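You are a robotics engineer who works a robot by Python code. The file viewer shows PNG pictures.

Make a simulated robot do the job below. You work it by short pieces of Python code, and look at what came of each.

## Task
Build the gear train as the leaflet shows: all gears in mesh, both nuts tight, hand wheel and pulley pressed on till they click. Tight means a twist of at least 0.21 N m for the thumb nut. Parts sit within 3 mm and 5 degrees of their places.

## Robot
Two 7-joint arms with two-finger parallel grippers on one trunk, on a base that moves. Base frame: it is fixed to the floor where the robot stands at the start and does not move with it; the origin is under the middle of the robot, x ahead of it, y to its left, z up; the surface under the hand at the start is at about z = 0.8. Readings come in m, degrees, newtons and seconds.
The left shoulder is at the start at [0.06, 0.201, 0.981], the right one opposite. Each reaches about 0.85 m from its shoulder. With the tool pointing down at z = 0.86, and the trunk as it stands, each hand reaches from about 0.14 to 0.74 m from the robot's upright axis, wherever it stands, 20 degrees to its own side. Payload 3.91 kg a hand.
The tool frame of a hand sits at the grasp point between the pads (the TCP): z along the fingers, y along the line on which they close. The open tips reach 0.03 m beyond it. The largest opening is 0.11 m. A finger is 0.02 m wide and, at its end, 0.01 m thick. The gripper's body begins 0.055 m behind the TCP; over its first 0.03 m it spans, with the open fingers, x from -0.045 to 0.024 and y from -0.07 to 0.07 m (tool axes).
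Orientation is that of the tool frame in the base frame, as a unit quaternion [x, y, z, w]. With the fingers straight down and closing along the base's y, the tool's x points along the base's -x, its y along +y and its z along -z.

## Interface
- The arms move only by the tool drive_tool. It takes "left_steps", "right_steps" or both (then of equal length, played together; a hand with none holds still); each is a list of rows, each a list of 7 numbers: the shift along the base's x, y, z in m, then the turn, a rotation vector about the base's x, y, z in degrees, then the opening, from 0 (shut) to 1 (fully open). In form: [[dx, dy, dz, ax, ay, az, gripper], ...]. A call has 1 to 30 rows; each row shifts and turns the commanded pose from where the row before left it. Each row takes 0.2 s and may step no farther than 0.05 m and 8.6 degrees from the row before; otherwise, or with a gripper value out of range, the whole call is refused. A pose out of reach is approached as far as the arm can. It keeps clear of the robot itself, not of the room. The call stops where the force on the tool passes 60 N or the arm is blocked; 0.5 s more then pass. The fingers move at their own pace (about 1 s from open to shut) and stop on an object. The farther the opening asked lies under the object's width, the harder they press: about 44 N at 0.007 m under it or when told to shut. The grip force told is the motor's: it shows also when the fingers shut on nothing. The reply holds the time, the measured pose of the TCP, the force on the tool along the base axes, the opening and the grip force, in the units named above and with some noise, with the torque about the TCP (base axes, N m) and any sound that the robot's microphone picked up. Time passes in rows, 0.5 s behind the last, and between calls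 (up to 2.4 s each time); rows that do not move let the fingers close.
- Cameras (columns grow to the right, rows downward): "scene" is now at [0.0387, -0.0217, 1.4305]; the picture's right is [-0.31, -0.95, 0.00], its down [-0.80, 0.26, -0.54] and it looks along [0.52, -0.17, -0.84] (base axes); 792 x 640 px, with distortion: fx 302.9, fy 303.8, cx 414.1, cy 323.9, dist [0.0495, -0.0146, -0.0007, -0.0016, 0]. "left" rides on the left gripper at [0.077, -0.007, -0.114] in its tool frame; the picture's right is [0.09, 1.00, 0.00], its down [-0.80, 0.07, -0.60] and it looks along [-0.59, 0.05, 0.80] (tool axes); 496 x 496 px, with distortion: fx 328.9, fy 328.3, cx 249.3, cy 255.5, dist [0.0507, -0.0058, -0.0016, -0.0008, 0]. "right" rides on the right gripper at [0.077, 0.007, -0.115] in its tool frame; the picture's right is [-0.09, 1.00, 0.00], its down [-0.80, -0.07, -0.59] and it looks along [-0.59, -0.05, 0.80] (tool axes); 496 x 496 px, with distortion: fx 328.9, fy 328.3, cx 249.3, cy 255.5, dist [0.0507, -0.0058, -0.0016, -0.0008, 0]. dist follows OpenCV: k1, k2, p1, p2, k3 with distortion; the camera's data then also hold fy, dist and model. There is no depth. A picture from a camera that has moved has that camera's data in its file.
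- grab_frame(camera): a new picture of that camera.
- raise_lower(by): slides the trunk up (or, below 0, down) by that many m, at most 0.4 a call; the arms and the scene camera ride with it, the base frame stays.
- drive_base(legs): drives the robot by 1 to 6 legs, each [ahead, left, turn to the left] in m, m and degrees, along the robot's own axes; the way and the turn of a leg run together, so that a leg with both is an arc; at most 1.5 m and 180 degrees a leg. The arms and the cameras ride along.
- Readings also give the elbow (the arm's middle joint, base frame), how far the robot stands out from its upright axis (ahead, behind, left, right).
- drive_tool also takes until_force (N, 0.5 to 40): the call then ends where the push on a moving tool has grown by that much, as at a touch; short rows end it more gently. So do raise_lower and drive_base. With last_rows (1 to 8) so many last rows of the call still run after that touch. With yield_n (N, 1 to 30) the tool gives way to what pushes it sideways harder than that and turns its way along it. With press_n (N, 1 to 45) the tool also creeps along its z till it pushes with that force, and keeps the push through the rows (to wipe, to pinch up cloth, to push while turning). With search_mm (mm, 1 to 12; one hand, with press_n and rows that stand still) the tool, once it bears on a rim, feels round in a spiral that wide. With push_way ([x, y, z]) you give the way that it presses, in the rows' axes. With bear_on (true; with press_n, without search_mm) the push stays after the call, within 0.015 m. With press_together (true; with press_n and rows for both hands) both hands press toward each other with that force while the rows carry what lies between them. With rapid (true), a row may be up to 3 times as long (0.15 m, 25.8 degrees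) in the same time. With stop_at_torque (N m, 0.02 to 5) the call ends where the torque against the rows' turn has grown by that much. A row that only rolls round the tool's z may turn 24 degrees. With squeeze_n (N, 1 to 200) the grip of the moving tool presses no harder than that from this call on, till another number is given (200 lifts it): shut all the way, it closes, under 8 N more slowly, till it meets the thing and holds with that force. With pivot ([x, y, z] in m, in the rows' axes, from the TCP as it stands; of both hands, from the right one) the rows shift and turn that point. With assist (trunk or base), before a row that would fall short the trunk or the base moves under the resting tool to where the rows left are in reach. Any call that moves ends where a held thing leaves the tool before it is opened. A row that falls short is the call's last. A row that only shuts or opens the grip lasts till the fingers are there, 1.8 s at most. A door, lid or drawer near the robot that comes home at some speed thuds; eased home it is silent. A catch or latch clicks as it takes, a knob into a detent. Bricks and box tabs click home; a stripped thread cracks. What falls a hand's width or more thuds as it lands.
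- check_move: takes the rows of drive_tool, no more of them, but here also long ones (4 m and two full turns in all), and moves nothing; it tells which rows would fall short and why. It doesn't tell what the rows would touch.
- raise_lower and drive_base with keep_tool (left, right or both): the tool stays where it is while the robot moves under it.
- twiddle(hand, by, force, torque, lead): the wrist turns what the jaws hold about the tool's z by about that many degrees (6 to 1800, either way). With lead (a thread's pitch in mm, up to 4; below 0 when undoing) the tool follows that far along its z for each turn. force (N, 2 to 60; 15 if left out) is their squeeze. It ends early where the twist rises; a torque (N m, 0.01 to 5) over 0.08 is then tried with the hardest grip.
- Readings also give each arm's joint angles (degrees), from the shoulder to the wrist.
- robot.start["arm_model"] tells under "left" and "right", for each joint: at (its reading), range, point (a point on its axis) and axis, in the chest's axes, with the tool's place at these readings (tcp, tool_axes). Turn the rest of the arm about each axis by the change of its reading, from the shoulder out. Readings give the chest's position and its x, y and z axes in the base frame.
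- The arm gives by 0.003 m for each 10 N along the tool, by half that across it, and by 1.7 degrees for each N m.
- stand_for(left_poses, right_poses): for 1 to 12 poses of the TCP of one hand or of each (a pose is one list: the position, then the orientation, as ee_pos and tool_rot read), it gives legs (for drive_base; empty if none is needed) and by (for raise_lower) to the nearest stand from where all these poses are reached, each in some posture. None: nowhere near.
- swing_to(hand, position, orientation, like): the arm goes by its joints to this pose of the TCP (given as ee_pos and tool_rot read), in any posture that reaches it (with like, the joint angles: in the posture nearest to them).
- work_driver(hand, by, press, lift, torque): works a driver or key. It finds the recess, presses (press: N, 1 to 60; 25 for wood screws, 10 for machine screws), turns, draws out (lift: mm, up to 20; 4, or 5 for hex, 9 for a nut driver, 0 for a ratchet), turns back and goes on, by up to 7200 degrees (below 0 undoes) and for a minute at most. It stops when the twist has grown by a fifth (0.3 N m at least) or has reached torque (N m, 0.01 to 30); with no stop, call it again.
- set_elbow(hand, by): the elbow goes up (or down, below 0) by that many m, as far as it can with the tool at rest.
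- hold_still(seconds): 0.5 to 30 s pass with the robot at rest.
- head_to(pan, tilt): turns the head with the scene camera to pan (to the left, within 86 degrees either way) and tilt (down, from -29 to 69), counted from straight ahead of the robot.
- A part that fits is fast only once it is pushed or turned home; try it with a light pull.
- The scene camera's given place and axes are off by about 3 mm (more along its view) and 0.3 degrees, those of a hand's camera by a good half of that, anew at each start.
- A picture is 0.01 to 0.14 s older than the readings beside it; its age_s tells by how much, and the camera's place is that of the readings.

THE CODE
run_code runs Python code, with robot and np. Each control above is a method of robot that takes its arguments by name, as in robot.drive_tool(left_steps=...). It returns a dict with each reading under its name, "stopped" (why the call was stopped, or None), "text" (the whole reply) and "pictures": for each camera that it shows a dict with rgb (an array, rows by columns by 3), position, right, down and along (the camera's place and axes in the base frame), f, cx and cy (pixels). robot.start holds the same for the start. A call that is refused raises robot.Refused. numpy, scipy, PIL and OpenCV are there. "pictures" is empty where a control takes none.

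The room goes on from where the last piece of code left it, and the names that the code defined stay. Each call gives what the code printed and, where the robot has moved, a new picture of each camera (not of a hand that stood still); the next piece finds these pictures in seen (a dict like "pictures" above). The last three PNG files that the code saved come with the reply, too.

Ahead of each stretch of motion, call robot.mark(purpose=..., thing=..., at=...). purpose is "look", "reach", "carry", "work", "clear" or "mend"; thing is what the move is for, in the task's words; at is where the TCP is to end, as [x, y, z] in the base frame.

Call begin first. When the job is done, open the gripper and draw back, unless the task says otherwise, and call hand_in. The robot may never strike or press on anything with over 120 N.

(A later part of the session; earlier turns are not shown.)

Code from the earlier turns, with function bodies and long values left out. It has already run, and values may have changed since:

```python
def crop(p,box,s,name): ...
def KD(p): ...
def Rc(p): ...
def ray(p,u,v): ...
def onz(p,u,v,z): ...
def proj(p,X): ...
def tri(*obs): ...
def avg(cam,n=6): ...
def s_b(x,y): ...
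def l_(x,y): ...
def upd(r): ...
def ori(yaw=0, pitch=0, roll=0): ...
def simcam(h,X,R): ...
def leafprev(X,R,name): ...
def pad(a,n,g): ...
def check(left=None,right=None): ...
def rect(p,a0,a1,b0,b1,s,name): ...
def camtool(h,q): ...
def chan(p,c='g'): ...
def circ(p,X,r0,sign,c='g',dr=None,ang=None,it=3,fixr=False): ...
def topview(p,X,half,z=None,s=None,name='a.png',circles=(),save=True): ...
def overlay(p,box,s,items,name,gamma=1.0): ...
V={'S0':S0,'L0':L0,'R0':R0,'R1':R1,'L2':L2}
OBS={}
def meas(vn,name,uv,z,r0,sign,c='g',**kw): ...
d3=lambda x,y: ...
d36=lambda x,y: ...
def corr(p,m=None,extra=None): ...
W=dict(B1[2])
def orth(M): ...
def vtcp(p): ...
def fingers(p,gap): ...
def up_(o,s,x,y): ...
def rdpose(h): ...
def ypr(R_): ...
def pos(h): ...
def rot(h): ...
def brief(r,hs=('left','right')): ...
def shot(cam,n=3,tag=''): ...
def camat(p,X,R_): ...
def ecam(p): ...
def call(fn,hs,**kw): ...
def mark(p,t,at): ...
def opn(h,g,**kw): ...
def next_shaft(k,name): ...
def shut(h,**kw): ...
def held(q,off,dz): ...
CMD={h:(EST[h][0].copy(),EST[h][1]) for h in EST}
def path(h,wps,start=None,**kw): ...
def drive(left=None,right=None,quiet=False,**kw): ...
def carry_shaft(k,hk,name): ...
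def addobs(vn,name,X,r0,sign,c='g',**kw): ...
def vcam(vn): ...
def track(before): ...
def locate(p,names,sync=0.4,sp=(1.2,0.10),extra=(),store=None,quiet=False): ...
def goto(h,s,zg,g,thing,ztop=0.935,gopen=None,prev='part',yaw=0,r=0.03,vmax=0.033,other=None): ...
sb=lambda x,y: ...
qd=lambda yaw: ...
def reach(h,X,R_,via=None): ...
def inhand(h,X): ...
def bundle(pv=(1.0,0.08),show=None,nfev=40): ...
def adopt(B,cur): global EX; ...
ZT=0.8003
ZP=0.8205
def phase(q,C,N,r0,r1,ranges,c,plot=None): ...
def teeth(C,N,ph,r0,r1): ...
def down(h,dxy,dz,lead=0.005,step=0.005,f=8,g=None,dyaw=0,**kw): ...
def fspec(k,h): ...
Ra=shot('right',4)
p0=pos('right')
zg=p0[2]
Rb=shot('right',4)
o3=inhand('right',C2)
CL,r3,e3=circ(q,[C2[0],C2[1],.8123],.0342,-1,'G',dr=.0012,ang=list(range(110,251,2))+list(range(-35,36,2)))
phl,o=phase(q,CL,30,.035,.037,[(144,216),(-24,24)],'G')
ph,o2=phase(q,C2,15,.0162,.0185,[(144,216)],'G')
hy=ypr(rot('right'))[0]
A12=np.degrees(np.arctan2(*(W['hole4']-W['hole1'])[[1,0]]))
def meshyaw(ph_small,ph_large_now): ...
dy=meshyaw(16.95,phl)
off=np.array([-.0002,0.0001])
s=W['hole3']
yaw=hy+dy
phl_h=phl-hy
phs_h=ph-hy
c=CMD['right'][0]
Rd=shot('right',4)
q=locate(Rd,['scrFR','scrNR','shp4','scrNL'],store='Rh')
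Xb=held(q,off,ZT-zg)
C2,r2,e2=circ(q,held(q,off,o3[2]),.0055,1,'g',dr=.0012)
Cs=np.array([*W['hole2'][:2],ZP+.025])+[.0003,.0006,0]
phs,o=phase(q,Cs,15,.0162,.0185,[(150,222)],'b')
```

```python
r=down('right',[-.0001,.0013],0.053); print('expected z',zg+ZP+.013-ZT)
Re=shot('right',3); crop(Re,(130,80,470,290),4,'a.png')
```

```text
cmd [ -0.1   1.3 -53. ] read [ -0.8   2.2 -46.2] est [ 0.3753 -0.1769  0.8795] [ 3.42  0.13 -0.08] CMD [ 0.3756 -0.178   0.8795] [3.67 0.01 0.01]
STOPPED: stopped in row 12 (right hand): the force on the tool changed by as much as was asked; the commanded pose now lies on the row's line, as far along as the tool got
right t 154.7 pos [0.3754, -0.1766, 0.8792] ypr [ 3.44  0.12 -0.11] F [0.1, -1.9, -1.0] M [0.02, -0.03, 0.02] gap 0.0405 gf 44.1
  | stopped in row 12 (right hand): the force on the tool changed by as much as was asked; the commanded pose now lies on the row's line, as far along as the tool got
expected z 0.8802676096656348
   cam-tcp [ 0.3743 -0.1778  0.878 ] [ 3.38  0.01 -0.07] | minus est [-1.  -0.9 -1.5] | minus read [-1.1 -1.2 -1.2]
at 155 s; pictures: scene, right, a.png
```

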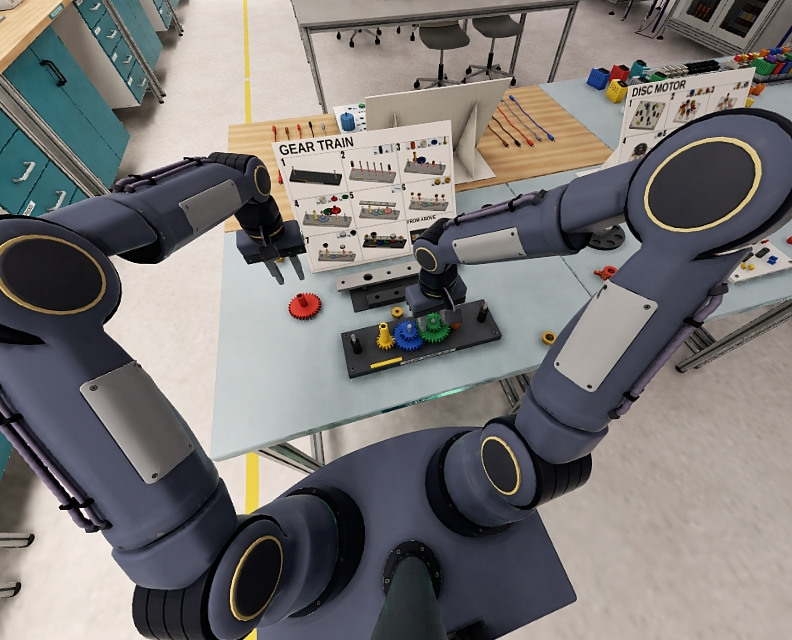

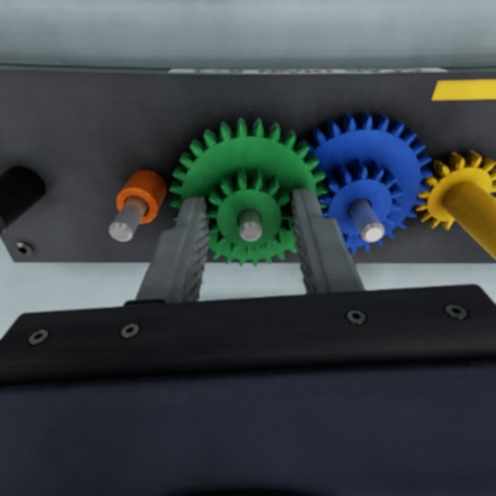

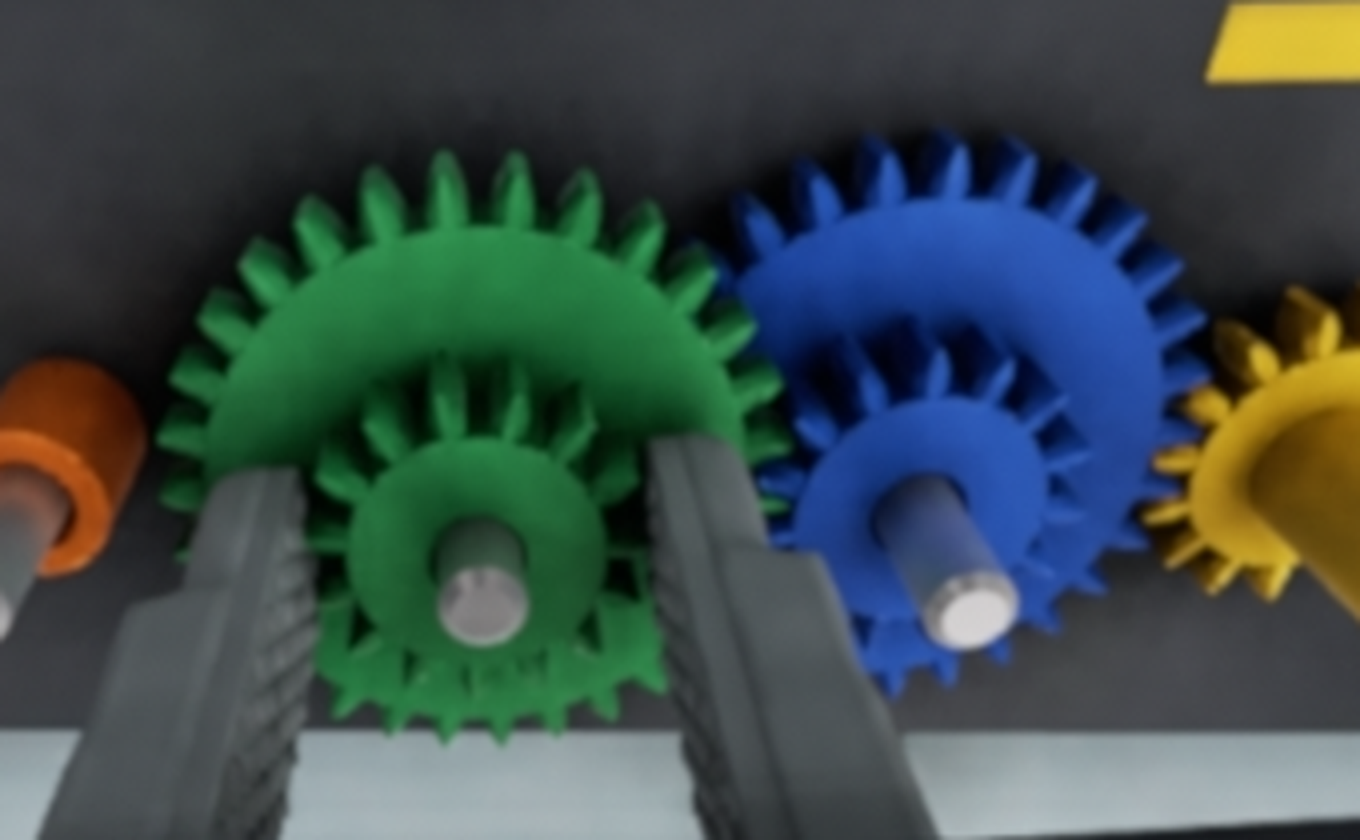

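```python
q=locate(Re,['scrFR','shp4'],sync=0,store='Ri')
W['white2']=np.array([.6495,-.567,.8131]); s=W['white2']
def tilted(s,yaw,pitch,ztip,beyond):
    u=np.array([np.cos(np.radians(yaw)),np.sin(np.radians(yaw)),0]); R_=ori(yaw,pitch)
    tip=np.array([s[0],s[1],ztip])+beyond*u; return tip-R_.apply([0,0,.03]),R_
Xg,Rg=tilted(s,-30,20,ZT+.0062,.004); print(Xg)
c=CMD['right'][0]; mark('clear','green gear',[c[0],c[1],.935]); opn('right',0.46,quiet=True)
mark('reach','second white spacer',Xg)
rows=path('right',[([c[0],c[1],0.94],None,0.46),([Xg[0]-.02,Xg[1]+.012,0.915],Rg,0.32),(Xg+[0,0,.03],Rg,0.32)],r=0.03,vmax=0.036)
check(None,rows); r=drive(right=rows)
Ra=shot('right',4); q=ecam(Ra)
C2,r2,e2=circ(q,s,.0098,-1,'g',dr=.003,ang=range(-130,71,5),fixr=True); print(C2,r2,e2,(C2-s)*1000,(Xg+[0,0,.03]-pos('right'))*1000)
overlay(q,(150,100,350,260),6,[(C2,r2),(C2,.0055),([C2[0],C2[1],ZT],.0098)],'a.png',1.0);
```

```text
scrFR r2.11 f0.10 [ 0.13 -0.07] | shp4 r5.09 f0.06 [-0.12  0.07]
    pose corr [ 0.88 -1.19 -0.24  0.05  0.01  0.02] -> [ 0.3761 -0.1781  0.8792] [ 3.44  0.14 -0.03]
[ 0.6441 -0.5639  0.8347]
18 rows: every row is in reach
   cmd [ 268.5 -385.9  -14.8] read [ 269.2 -387.5  -15.5] est [ 0.6456 -0.5634  0.8645] [-30.14 -20.03   0.04] CMD [ 0.6441 -0.5639  0.8647] [-30. -20.   0.]
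right t 160.6 pos [0.645, -0.5639, 0.8642] ypr [-30.14 -20.03   0.03] F [0.3, 0.6, 0.3] M [-0.01, 0.01, 0.02] gap 0.0355 gf 0.0
   cam-tcp [ 0.6438 -0.565   0.8637] [-30.19 -20.08  -0.04] | minus est [-1.8 -1.7 -0.8] | minus read [-1.2 -1.1 -0.5]
[ 0.6509 -0.5673  0.8131] 0.0098 0.10624282290660972 [ 1.3532 -0.2602  0.    ] [-1.4781 -0.5096  0.1544]
at 161 s; pictures: scene, right, a.png
```

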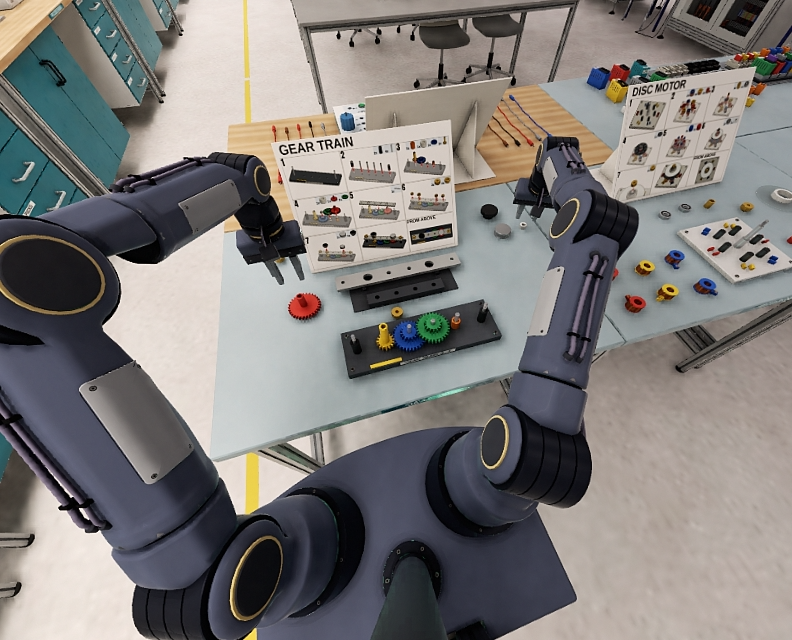

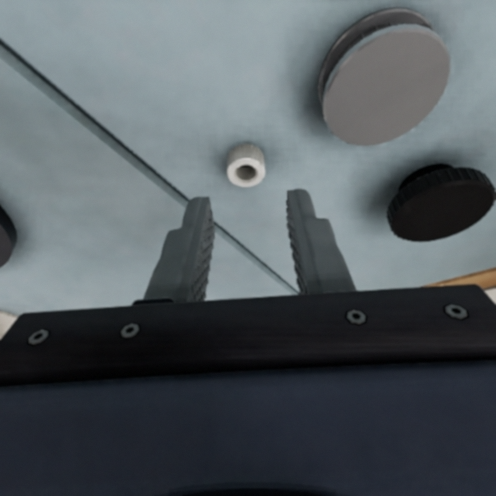

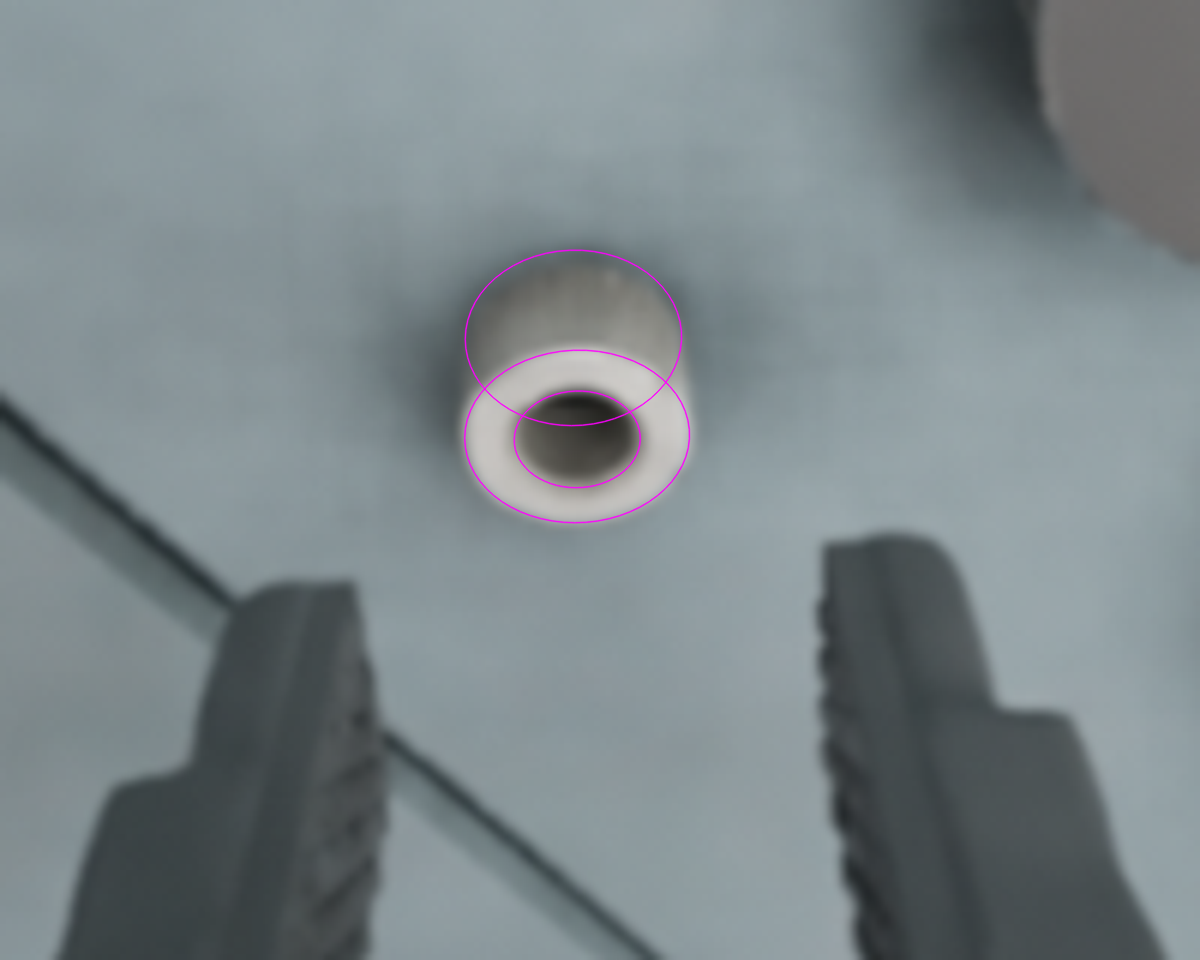

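```python
V['Rw']=Ra; d=(C2-s)+(Xg-pos('right')); print(d); c=CMD['right'][0]
r=drive(right=path('right',[(c+d+[0,0,.0003],None)],vmax=0.012))
shut('right'); p0=pos('right'); zg=p0[2]
Rb=shot('right',4); q=ecam(Rb); V['Rw2']=Rb
C2,r2,e2=circ(q,[*C2[:2],.8131],.0098,-1,'g',dr=.002,ang=range(-85,26,5),fixr=True); C3,r3,e3=circ(q,C2,.0055,1,'g',dr=.0012); print(C2-p0,C3-p0,r3,e3)
overlay(q,(170,140,330,280),6,[(C2,.0098),(C3,r3),([C2[0],C2[1],ZT],.0098)],'a.png',1.0);
crop(Ra,(300,0,496,260),4.5,'b.png')
```

```text
[-0.0001 -0.0008 -0.0298]
   cmd [ -0.1  -0.8 -29.5] read [ -0.1   0.4 -28.4] est [ 0.6454 -0.5628  0.8362] [-30.14 -20.03   0.04] CMD [ 0.644  -0.5646  0.8351] [-30. -20.   0.]
right t 161.8 pos [0.6449, -0.5635, 0.8358] ypr [-30.14 -20.03   0.03] F [0.4, 0.7, -0.2] M [0.03, 0.04, 0.02] gap 0.0355 gf 0.1
right t 162.8 pos [0.6452, -0.5636, 0.836] ypr [-30.02 -19.93  -0.03] F [-0.23, -0.05, -0.08] M [0.02, 0.01, 0.01] gap 0.0179 gf 43.7
   cam-tcp [ 0.6452 -0.5653  0.8373] [-30.24 -19.9    0.08] | minus est [-0.5 -2.4  0.9] | minus read [ 0.  -1.7  1.3]
[ 0.0044 -0.0047 -0.0233] [ 0.0058 -0.0034 -0.0233] 0.006015978298362343 0.15821484605993583
at 163 s; pictures: scene, right, a.png, b.png
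```

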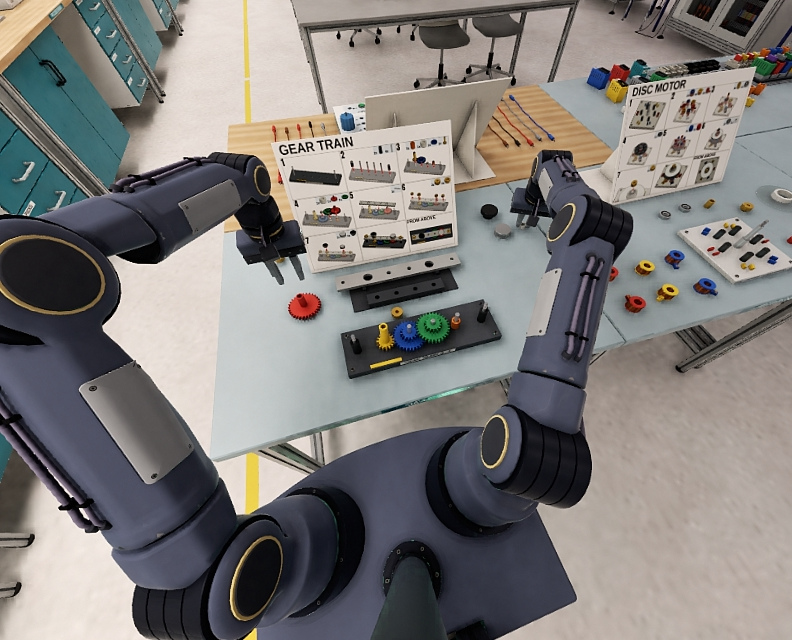

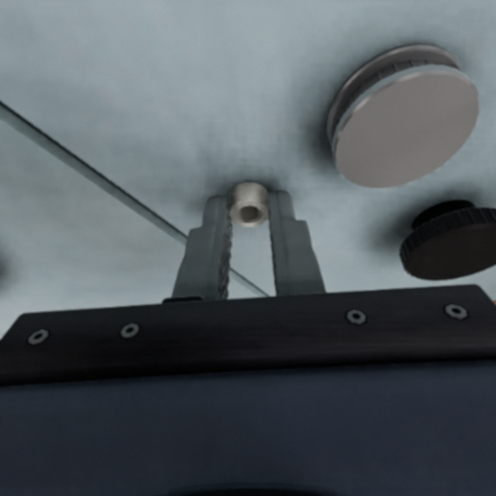

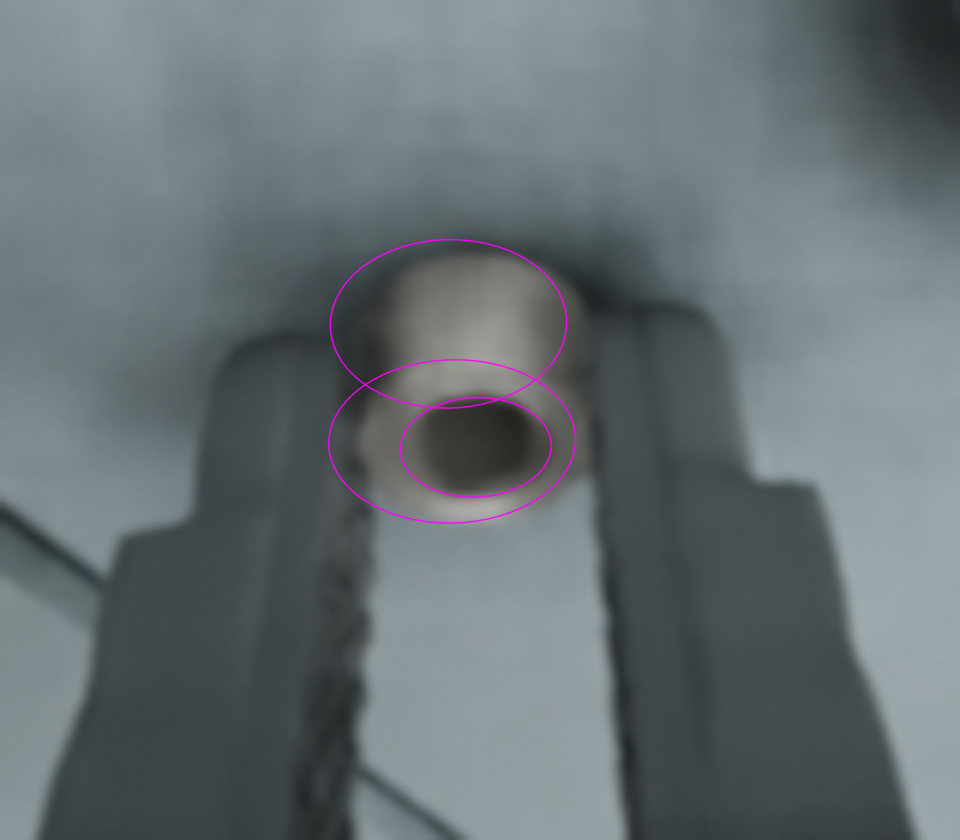

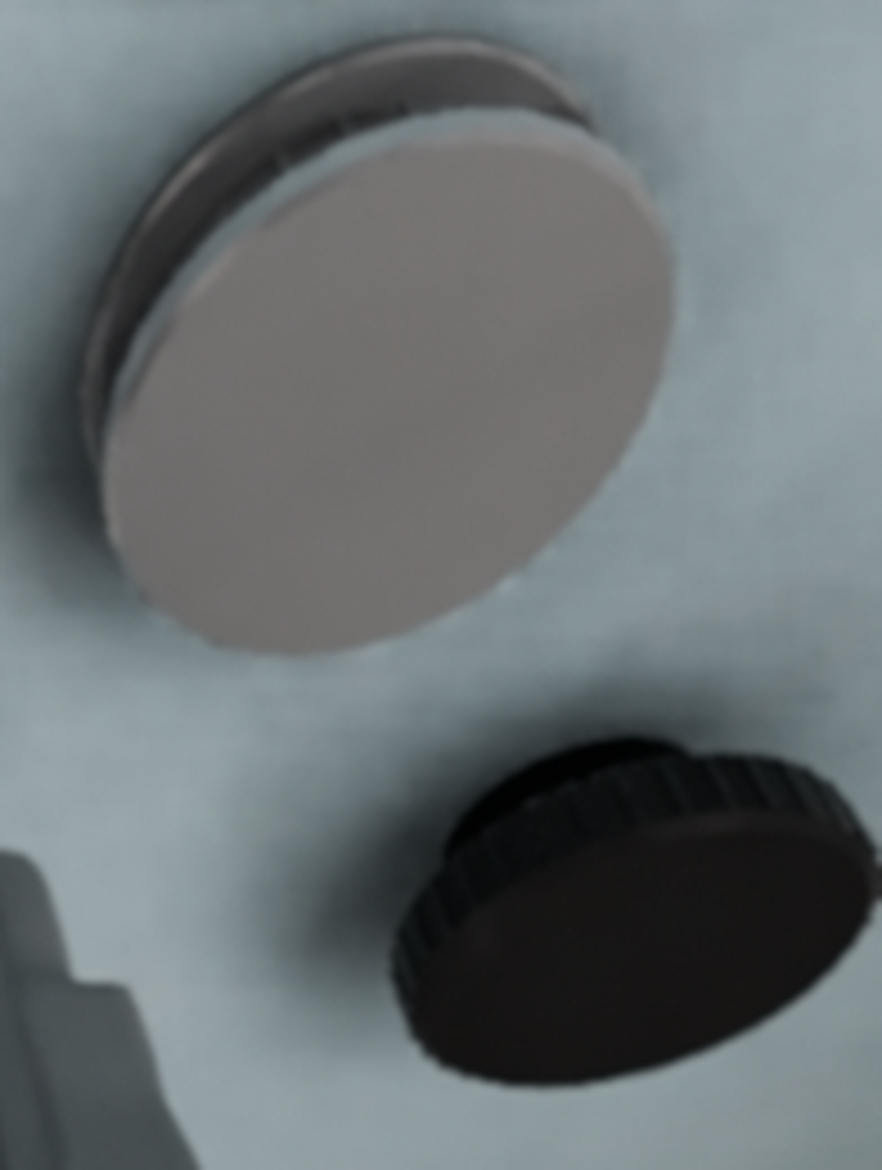

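```python
def toolof(h,X): return rot(h).inv().apply(np.array(X)-pos(h))
tT=toolof('right',C3); tB=toolof('right',[C3[0],C3[1],ZT]); print(tT,tB)
s=W['hole2']+[.0005,.0005,0]; Rp=ori(0,20); Xh=np.array([s[0],s[1],.8705+.008])-Rp.apply(tB); c=CMD['right'][0]
mark('carry','second white spacer',Xh-[0,0,.033])
rows=path('right',[([c[0]-.015,c[1]+.009,0.905],None),(Xh+[0,0,.03],Rp),(Xh,Rp)],r=0.035,vmax=0.036)
check(None,rows); r=drive(right=rows)
Rd=shot('right',4); q=locate(Rd,['scrFL','scrFR','shp3','shp4','nut1','studL'],store='Rj')
X,R_=q['tool']; Xb=X+R_.apply(tB); Xt=X+R_.apply(tT)
overlay(q,(0,0,496,290),3,[(W['shp%d'%k],.005) for k in(2,3,4)]+[(W['studL'],.003),(Xb,.0098),(Xt,.0098),([s[0],s[1],.8455],.005)],'a.png',0.7); print((s-Xb)*1000)
print('shaft 2 top seen earlier',circ(vcam('Ri'),W['shp2'],.0052,-1)[0]-W['shp2'],circ(vcam('Rh'),W['shp2'],.0052,-1)[0]-W['shp2'])
```

```text
[ 0.0016 -0.      0.0242] [0.0059 0.     0.0362]
19 rows: every row is in reach
   cmd [-272.9  442.8   79.4] read [-272.5  443.3   80.8] est [ 0.3732 -0.1193  0.9172] [ -0.22 -19.81  -0.08] CMD [ 0.371  -0.1219  0.9145] [  0. -20.  -0.]
right t 167.1 pos [0.3727, -0.1203, 0.9168] ypr [ -0.22 -19.81  -0.08] F [-0.7, 0.5, -0.1] M [0.05, 0.02, -0.03] gap 0.0179 gf 44.2
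   cam-tcp [ 0.3718 -0.1219  0.9158] [ -0.24 -19.78  -0.07] | minus est [-1.4 -2.6 -1.4] | minus read [-0.9 -1.6 -1. ]
     scrFL r2.12 f0.15 [0.09 0.02] | shp3 r5.19 f0.10 [-1.54  0.83] | shp4 r5.15 f0.20 [ 0.3  -0.29] | nut1 r13.93 f0.26 [ 0.31 -0.46]
    pose corr [-0.94 -1.4   0.76  0.09  0.09  0.13] -> [ 0.3723 -0.1207  0.918 ] [ -0.12 -19.72   0.02]
[ -1.0562  -1.1528 -61.3804]
shaft 2 top seen earlier [ 0.0009 -0.0003  0.    ] [0.0011 0.001  0.    ]
at 167 s; pictures: scene, right, a.png
```

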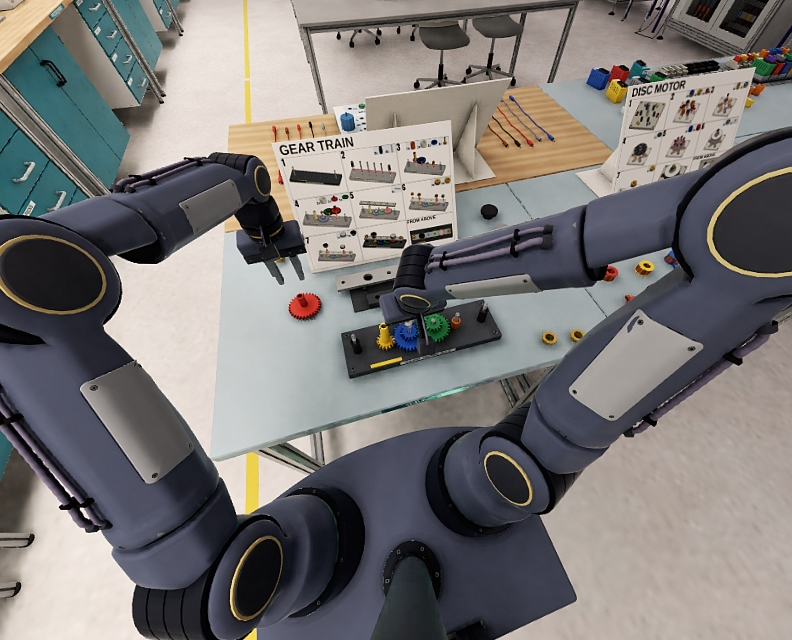

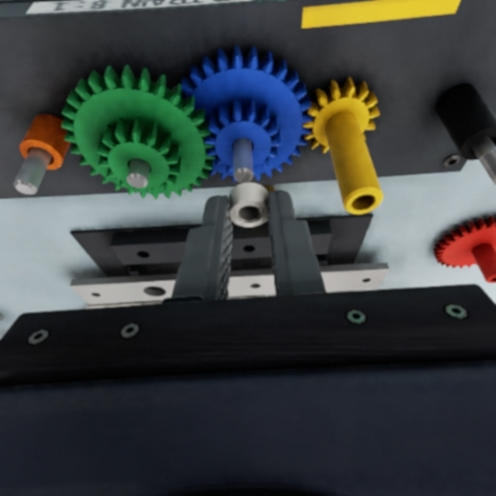

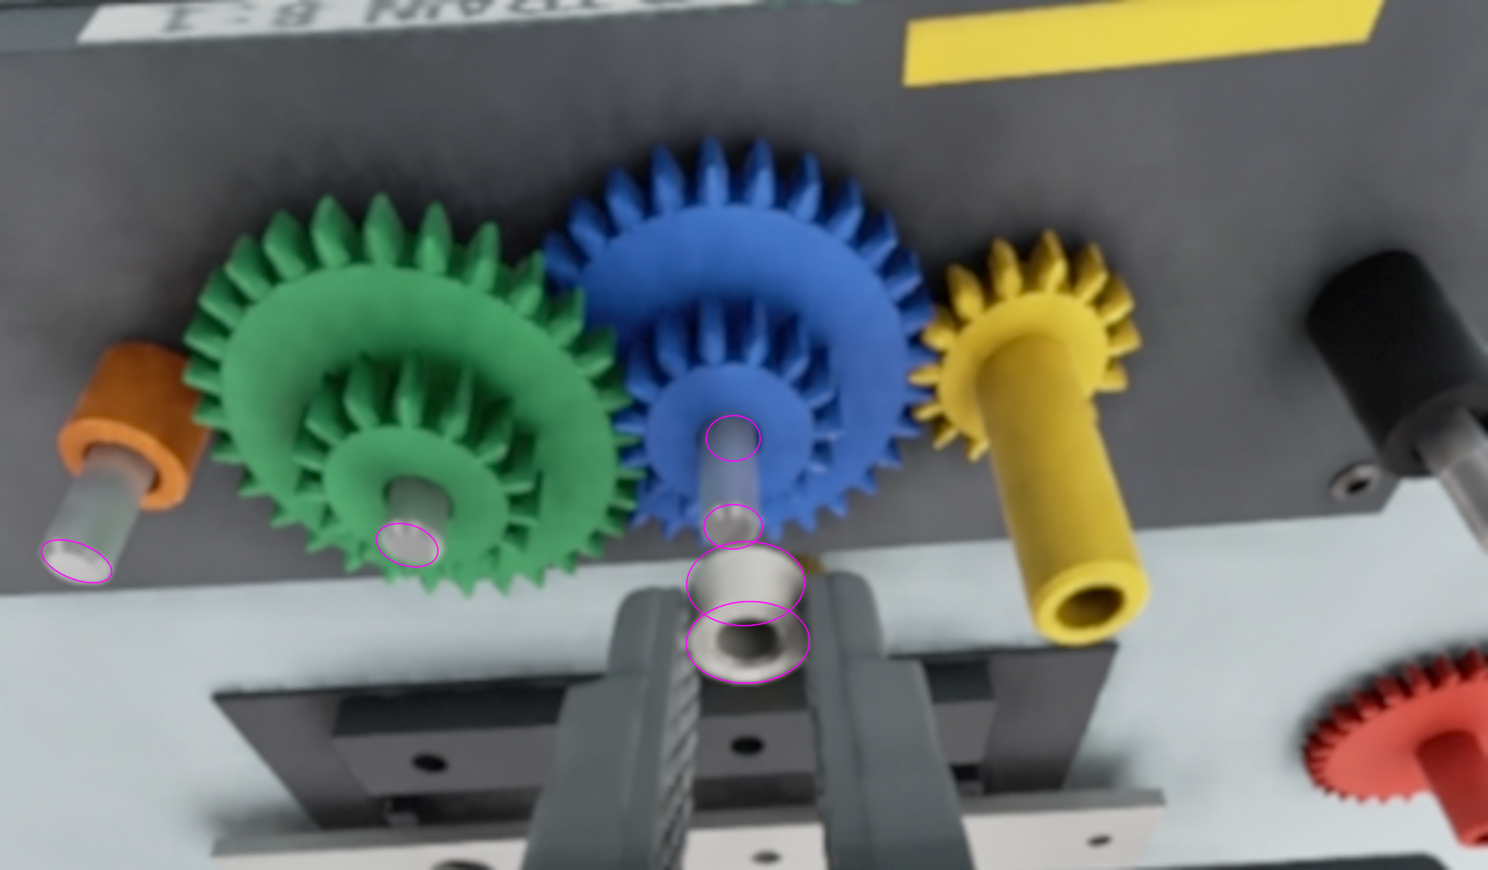

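```python
del OBS['Rj','shp3']
Ct,r_,e_=circ(q,W['shp2'],.0052,-1,dr=.0012); d=(Ct-Xb)[:2]; print(Ct-W['shp2'],r_,e_,d)
d=np.array([np.clip(d[0],-.002,-.0005),np.clip(d[1],-.0024,-.0012)])*0.85
r=down('right',d,0.043,lead=0.006,step=0.004); print('expected z',zg+ZP+.025-ZT)
Re=shot('right',3); crop(Re,(80,80,420,290),4,'a.png')
```

```text
[-0.0002 -0.0005  0.    ] 0.005206635189522689 0.13298807107176772 [-0.0017 -0.0022]
   cmd [ -1.5  -1.8 -43. ] read [ -2.6  -1.3 -36. ] est [ 0.37   -0.1215  0.8817] [ -0.16 -19.98  -0.01] CMD [ 0.3701 -0.1233  0.8817] [ -0.02 -19.94   0.  ]
STOPPED: stopped in row 12 (right hand): the force on the tool changed by as much as was asked; the commanded pose now lies on the row's line, as far along as the tool got
right t 169.9 pos [0.3701, -0.1216, 0.8808] ypr [ -0.22 -20.04  -0.08] F [0.3, 0.0, 0.7] M [0.01, -0.02, 0.0] gap 0.0179 gf 43.7
  | stopped in row 12 (right hand): the force on the tool changed by as much as was asked; the commanded pose now lies on the row's line, as far along as the tool got
expected z 0.8815586001356137
   cam-tcp [ 0.3695 -0.1236  0.8805] [ -0.35 -19.96  -0.04] | minus est [-0.5 -2.1 -1.2] | minus read [-0.6 -2.  -0.3]
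at 170 s; pictures: scene, right, a.png
```

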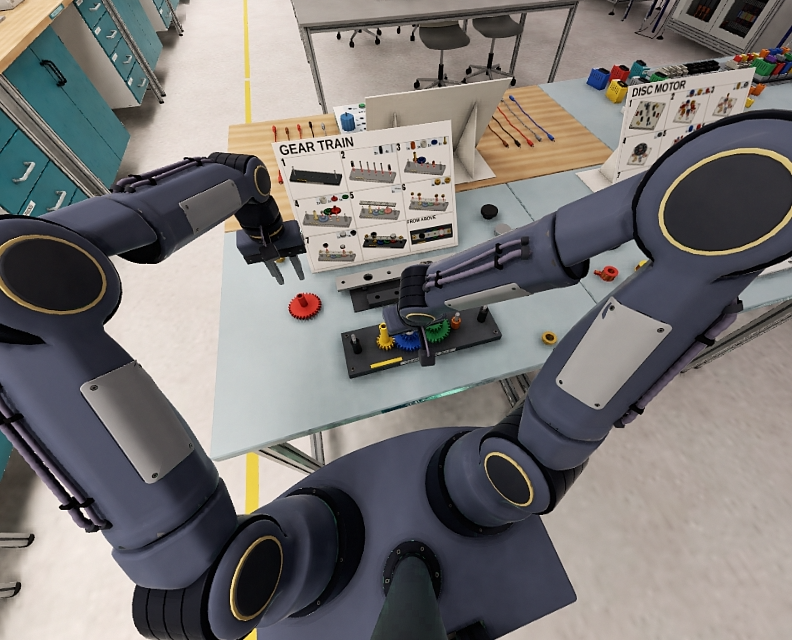

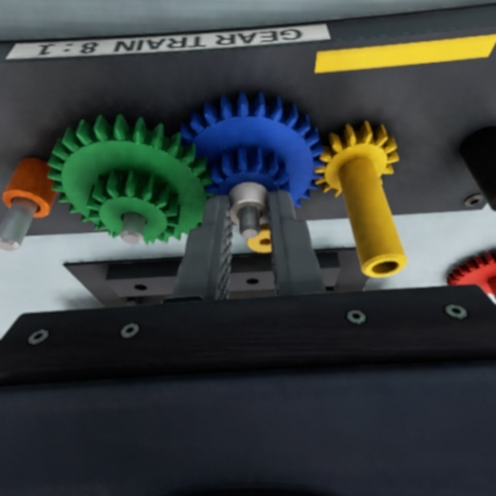

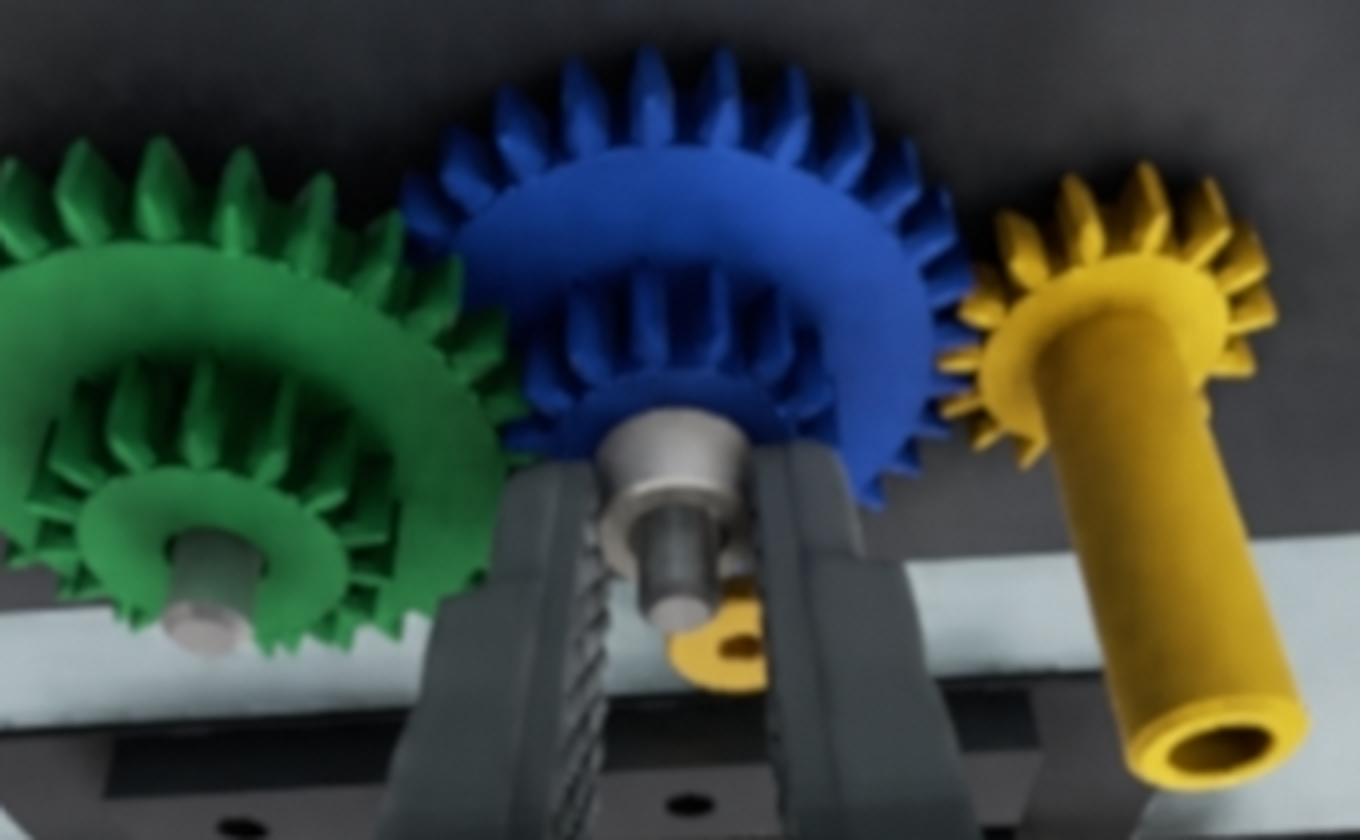

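```python
V['Rk']=Re; c=CMD['right'][0]; s=W['bush1']
mark('clear','second white spacer',[s[0],s[1],.90]); opn('right',0.26,quiet=True)
r=drive(right=path('right',[([c[0],c[1],0.94],None,0.26),([s[0]+.01,s[1]+.03,0.94],ori(0),0.43),([s[0],s[1],0.90],ori(0),0.43)],r=0.03,vmax=0.035))
Rb1=shot('right',3); V['Rb1']=Rb1
La=shot('left',2); q=ecam(La); s=W['redtop']; C2,r2,e2=circ(q,s,.0053,1,'R',dr=.003); print(C2-s,r2,e2)
assert np.linalg.norm(C2-s)<.003
d=C2-pos('left'); c=CMD['left'][0]; mark('reach','red gear',[s[0],s[1],.855])
r=drive(path('left',[([c[0]+d[0],c[1]+d[1],0.90],ori(0),0.3),([c[0]+d[0],c[1]+d[1],0.855],ori(0),0.3)],r=0.01,vmax=0.022))
La=shot('left',3); q=ecam(La); C2,r2,e2=circ(q,s,.0053,1,'R',dr=.003); print((C2-pos('left'))*1000,r2,e2)
CL=np.array([C2[0],C2[1],.8123]); overlay(q,(150,80,350,270),5.5,[(C2,r2),(C2,.009),(CL,.0338),(CL,.009)],'a.png',0.9);
```

```text
cmd [ -90.6 -309.7   18.3] read [ -90.  -306.3   16. ] est [ 0.2797 -0.4297  0.8977] [-0.33 -0.1  -0.1 ] CMD [ 0.2794 -0.4329  0.9   ] [-0.  0. -0.]
right t 175.4 pos [0.2793, -0.4306, 0.8972] ypr [-0.34 -0.11 -0.11] F [-0.5, -1.0, -0.3] M [-0.03, -0.01, 0.0] gap 0.0472 gf 0.0
   cam-tcp [ 0.2801 -0.4319  0.898 ] [-0.2  -0.26  0.01] | minus est [ 0.4 -2.1  0.3] | minus read [ 0.8 -1.3  0.8]
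   cam-tcp [0.5514 0.0968 0.9396] [0.13 0.16 0.1 ] | minus est [0.5 0.6 1.6] | minus read [0.9 0.4 2.7]
[-0.0005 -0.0006  0.    ] 0.00527132137473513 0.07136688785480558
   cmd [  0.1   1.7 -83.6] read [ -1.    3.  -83.2] est [0.5494 0.0994 0.855 ] [0.12 0.12 0.24] CMD [0.5513 0.0989 0.855 ] [0. 0. 0.]
left t 177.0 pos [0.5495, 0.0994, 0.8537] ypr [0.11 0.11 0.23] F [-0.6, 0.0, 0.3] M [0.02, 0.0, -0.01] gap 0.0324 gf 0.2
   cam-tcp [0.5501 0.0984 0.8557] [0.16 0.19 0.14] | minus est [ 0.7 -1.   0.7] | minus read [ 0.6 -1.   2. ]
[ 0.9062 -0.0492 -5.9226] 0.0054230776251900726 0.12487430261629535
at 177 s; pictures: scene, right, left, a.png
```

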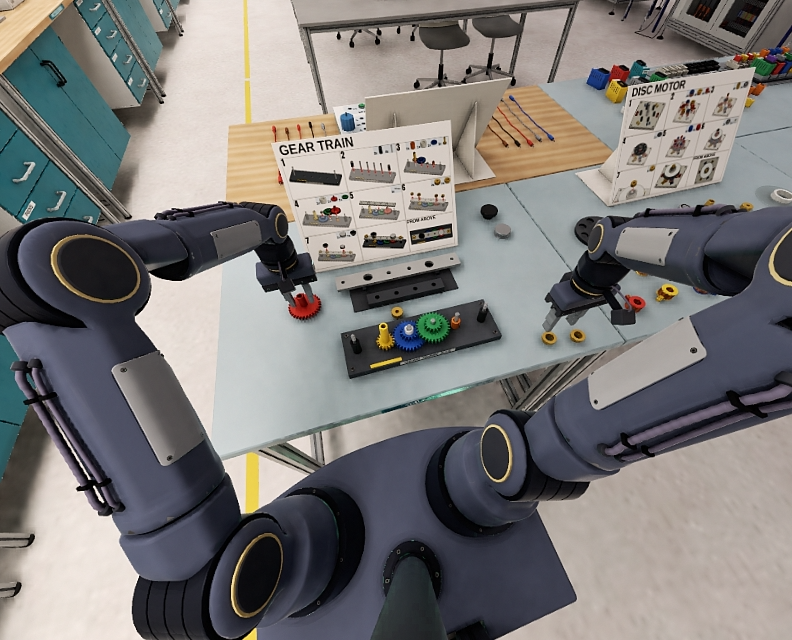

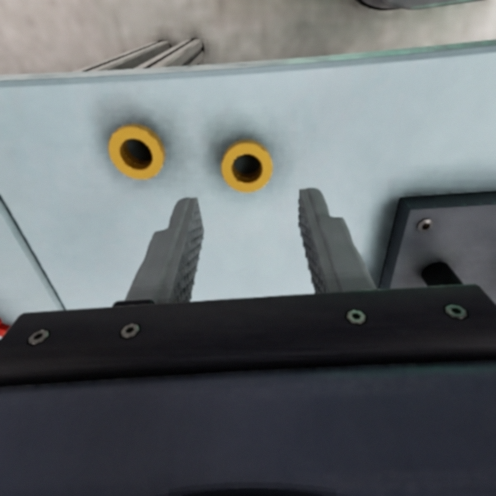

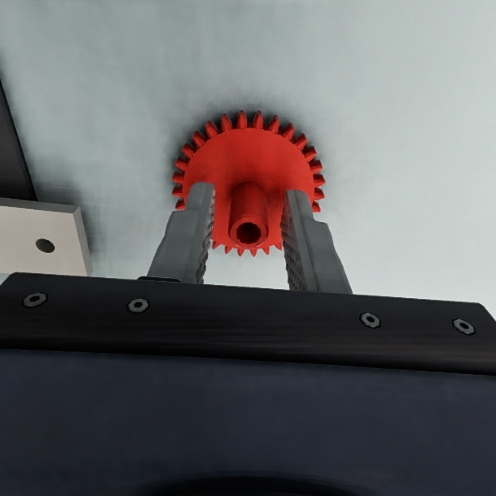

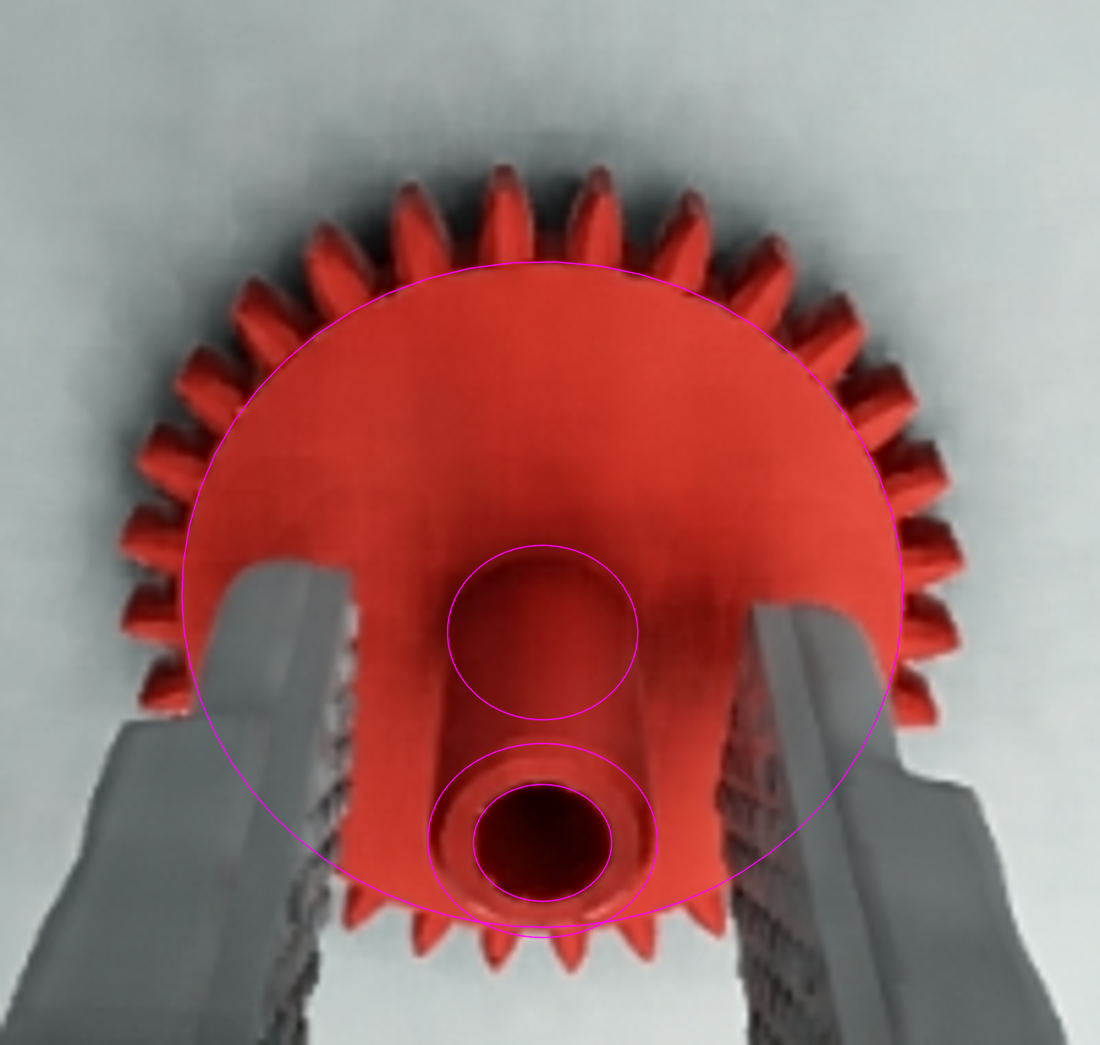

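```python
shut('left'); p0=pos('left'); zg=p0[2]
La=shot('left',3); q=ecam(La)
C2,r2,e2=circ(q,[p0[0],p0[1],.8491],.0054,1,'R',dr=.0018); o3=inhand('left',C2); print(o3*1000,r2,e2)
CL,r3,e3=circ(q,[C2[0],C2[1],.8123],.0340,-1,'r',dr=.001,ang=list(range(110,251,2))+list(range(-25,26,2))); oL=inhand('left',CL); print(oL*1000,r3,e3)
phl,o=phase(q,CL,30,.035,.037,[(144,216),(-18,18)],'r'); hy=ypr(rot('left'))[0]; print(phl,o,hy); phl_h=phl-hy
qg=vcam('Rj'); Cs,r_,e_=circ(qg,[*W['hole3'][:2],ZP+.038],.0153,-1,'G',dr=.0015,fixr=True,ang=range(80,260,3)); phs,o=phase(qg,Cs,15,.0162,.0185,[(126,198)],'G'); print('green small',Cs,phs,o,'expected',(phs_h+3.44)%24)
dy=meshyaw(0.5*(phs+(phs_h+3.44)%24),phl); yaw=hy+dy; print('yaw',yaw)
off=np.array([o3[0],0.5*(o3[1]+oL[1])]); s=W['hole4']; c=CMD['left'][0]; CMD['left']=(c+.4*(pos('left')-c),CMD['left'][1]); c=CMD['left'][0]
mark('carry','red gear',[s[0],s[1],.901])
r=drive(path('left',[([c[0],c[1],0.945],ori(0)),([s[0]-off[0],s[1],0.972],ori(yaw)),([s[0]-off[0],s[1],0.934],ori(yaw))],r=0.035,vmax=0.034))
Lb=shot('left',3); q=locate(Lb,['scrFR','scrNR','studR','nut1'],store='Lm')
Xb=held(q,off,ZT-zg); Cs=np.array([*W['hole3'][:2],ZP+.038]); Cs2,r_,e_=circ(q,Cs,.0153,-1,'G',dr=.0015,fixr=True,ang=range(20,240,3)); phs,o=phase(q,Cs2,15,.0162,.0185,[(150,222)],'G'); print(Cs2-Cs,phs,o,'turn',meshyaw(phs,phl_h+ypr(rot('left'))[0]))
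overlay(q,(0,30,496,290),3,[(W['shp%d'%k],.005) for k in(2,3,4)]+[(W['studR'],.003),(Cs2,.0153),(held(q,off,o3[2]),.0054)]+teeth(Cs2,15,phs,.0153,.0212),'a.png',0.7); print((s-Xb)*1000)
```

```text
left t 177.7 pos [0.5495, 0.099, 0.8539] ypr [0.11 0.11 0.23] F [0.13, -0.21, 0.01] M [-0.01, 0.02, 0.0] gap 0.0167 gf 43.9
   cam-tcp [0.5501 0.0981 0.8559] [0.16 0.24 0.17] | minus est [ 0.7 -1.   0.7] | minus read [ 0.6 -0.9  2. ]
[ 1.0396 -0.2872 -6.072 ] 0.005534897655585107 0.10908308587518685
[  1.6071  -0.1208 -42.8719] 0.03422199830617933 0.11968142189916811
9.583212909209267 [(np.float64(9.39), np.float64(27.5)), (np.float64(9.74), np.float64(33.9))] 0.12
green small [ 0.375  -0.1783  0.8585] 20.160513444336896 [(np.float64(20.16), np.float64(9.7))] expected 21.17410958846816
yaw 4.534308878561201
   cmd [-177.8 -333.8   78.9] read [-175.1 -335.2   77.9] est [ 0.3742 -0.2361  0.9331] [4.47 0.45 0.25] CMD [ 0.3728 -0.2349  0.934 ] [4.53 0.   0.  ]
left t 181.6 pos [0.3744, -0.2362, 0.9318] ypr [4.47 0.45 0.25] F [-0.2, 1.3, -0.1] M [0.02, 0.01, 0.0] gap 0.0167 gf 43.5
   cam-tcp [ 0.3754 -0.2351  0.9343] [4.61 0.43 0.18] | minus est [1.2 1.1 1.2] | minus read [1.  1.1 2.5]
    rejected studR 3.91 0.1
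     scrFR r2.49 f0.08 [-0.06  0.  ] | scrNR r2.51 f0.06 [-0.02  0.06] | nut1 r14.01 f0.13 [ 0.13 -0.06]
    pose corr [ 0.32  0.59  0.76  0.   -0.    0.07] -> [ 0.3745 -0.2355  0.9339] [4.54 0.45 0.25]
[-0.0007  0.001   0.    ] 21.701632814757318 [(np.float64(21.7), np.float64(14.6))] turn -0.5228517706161995
[ -1.3087   0.5609 -58.4839]
at 182 s; pictures: scene, left, a.png
```

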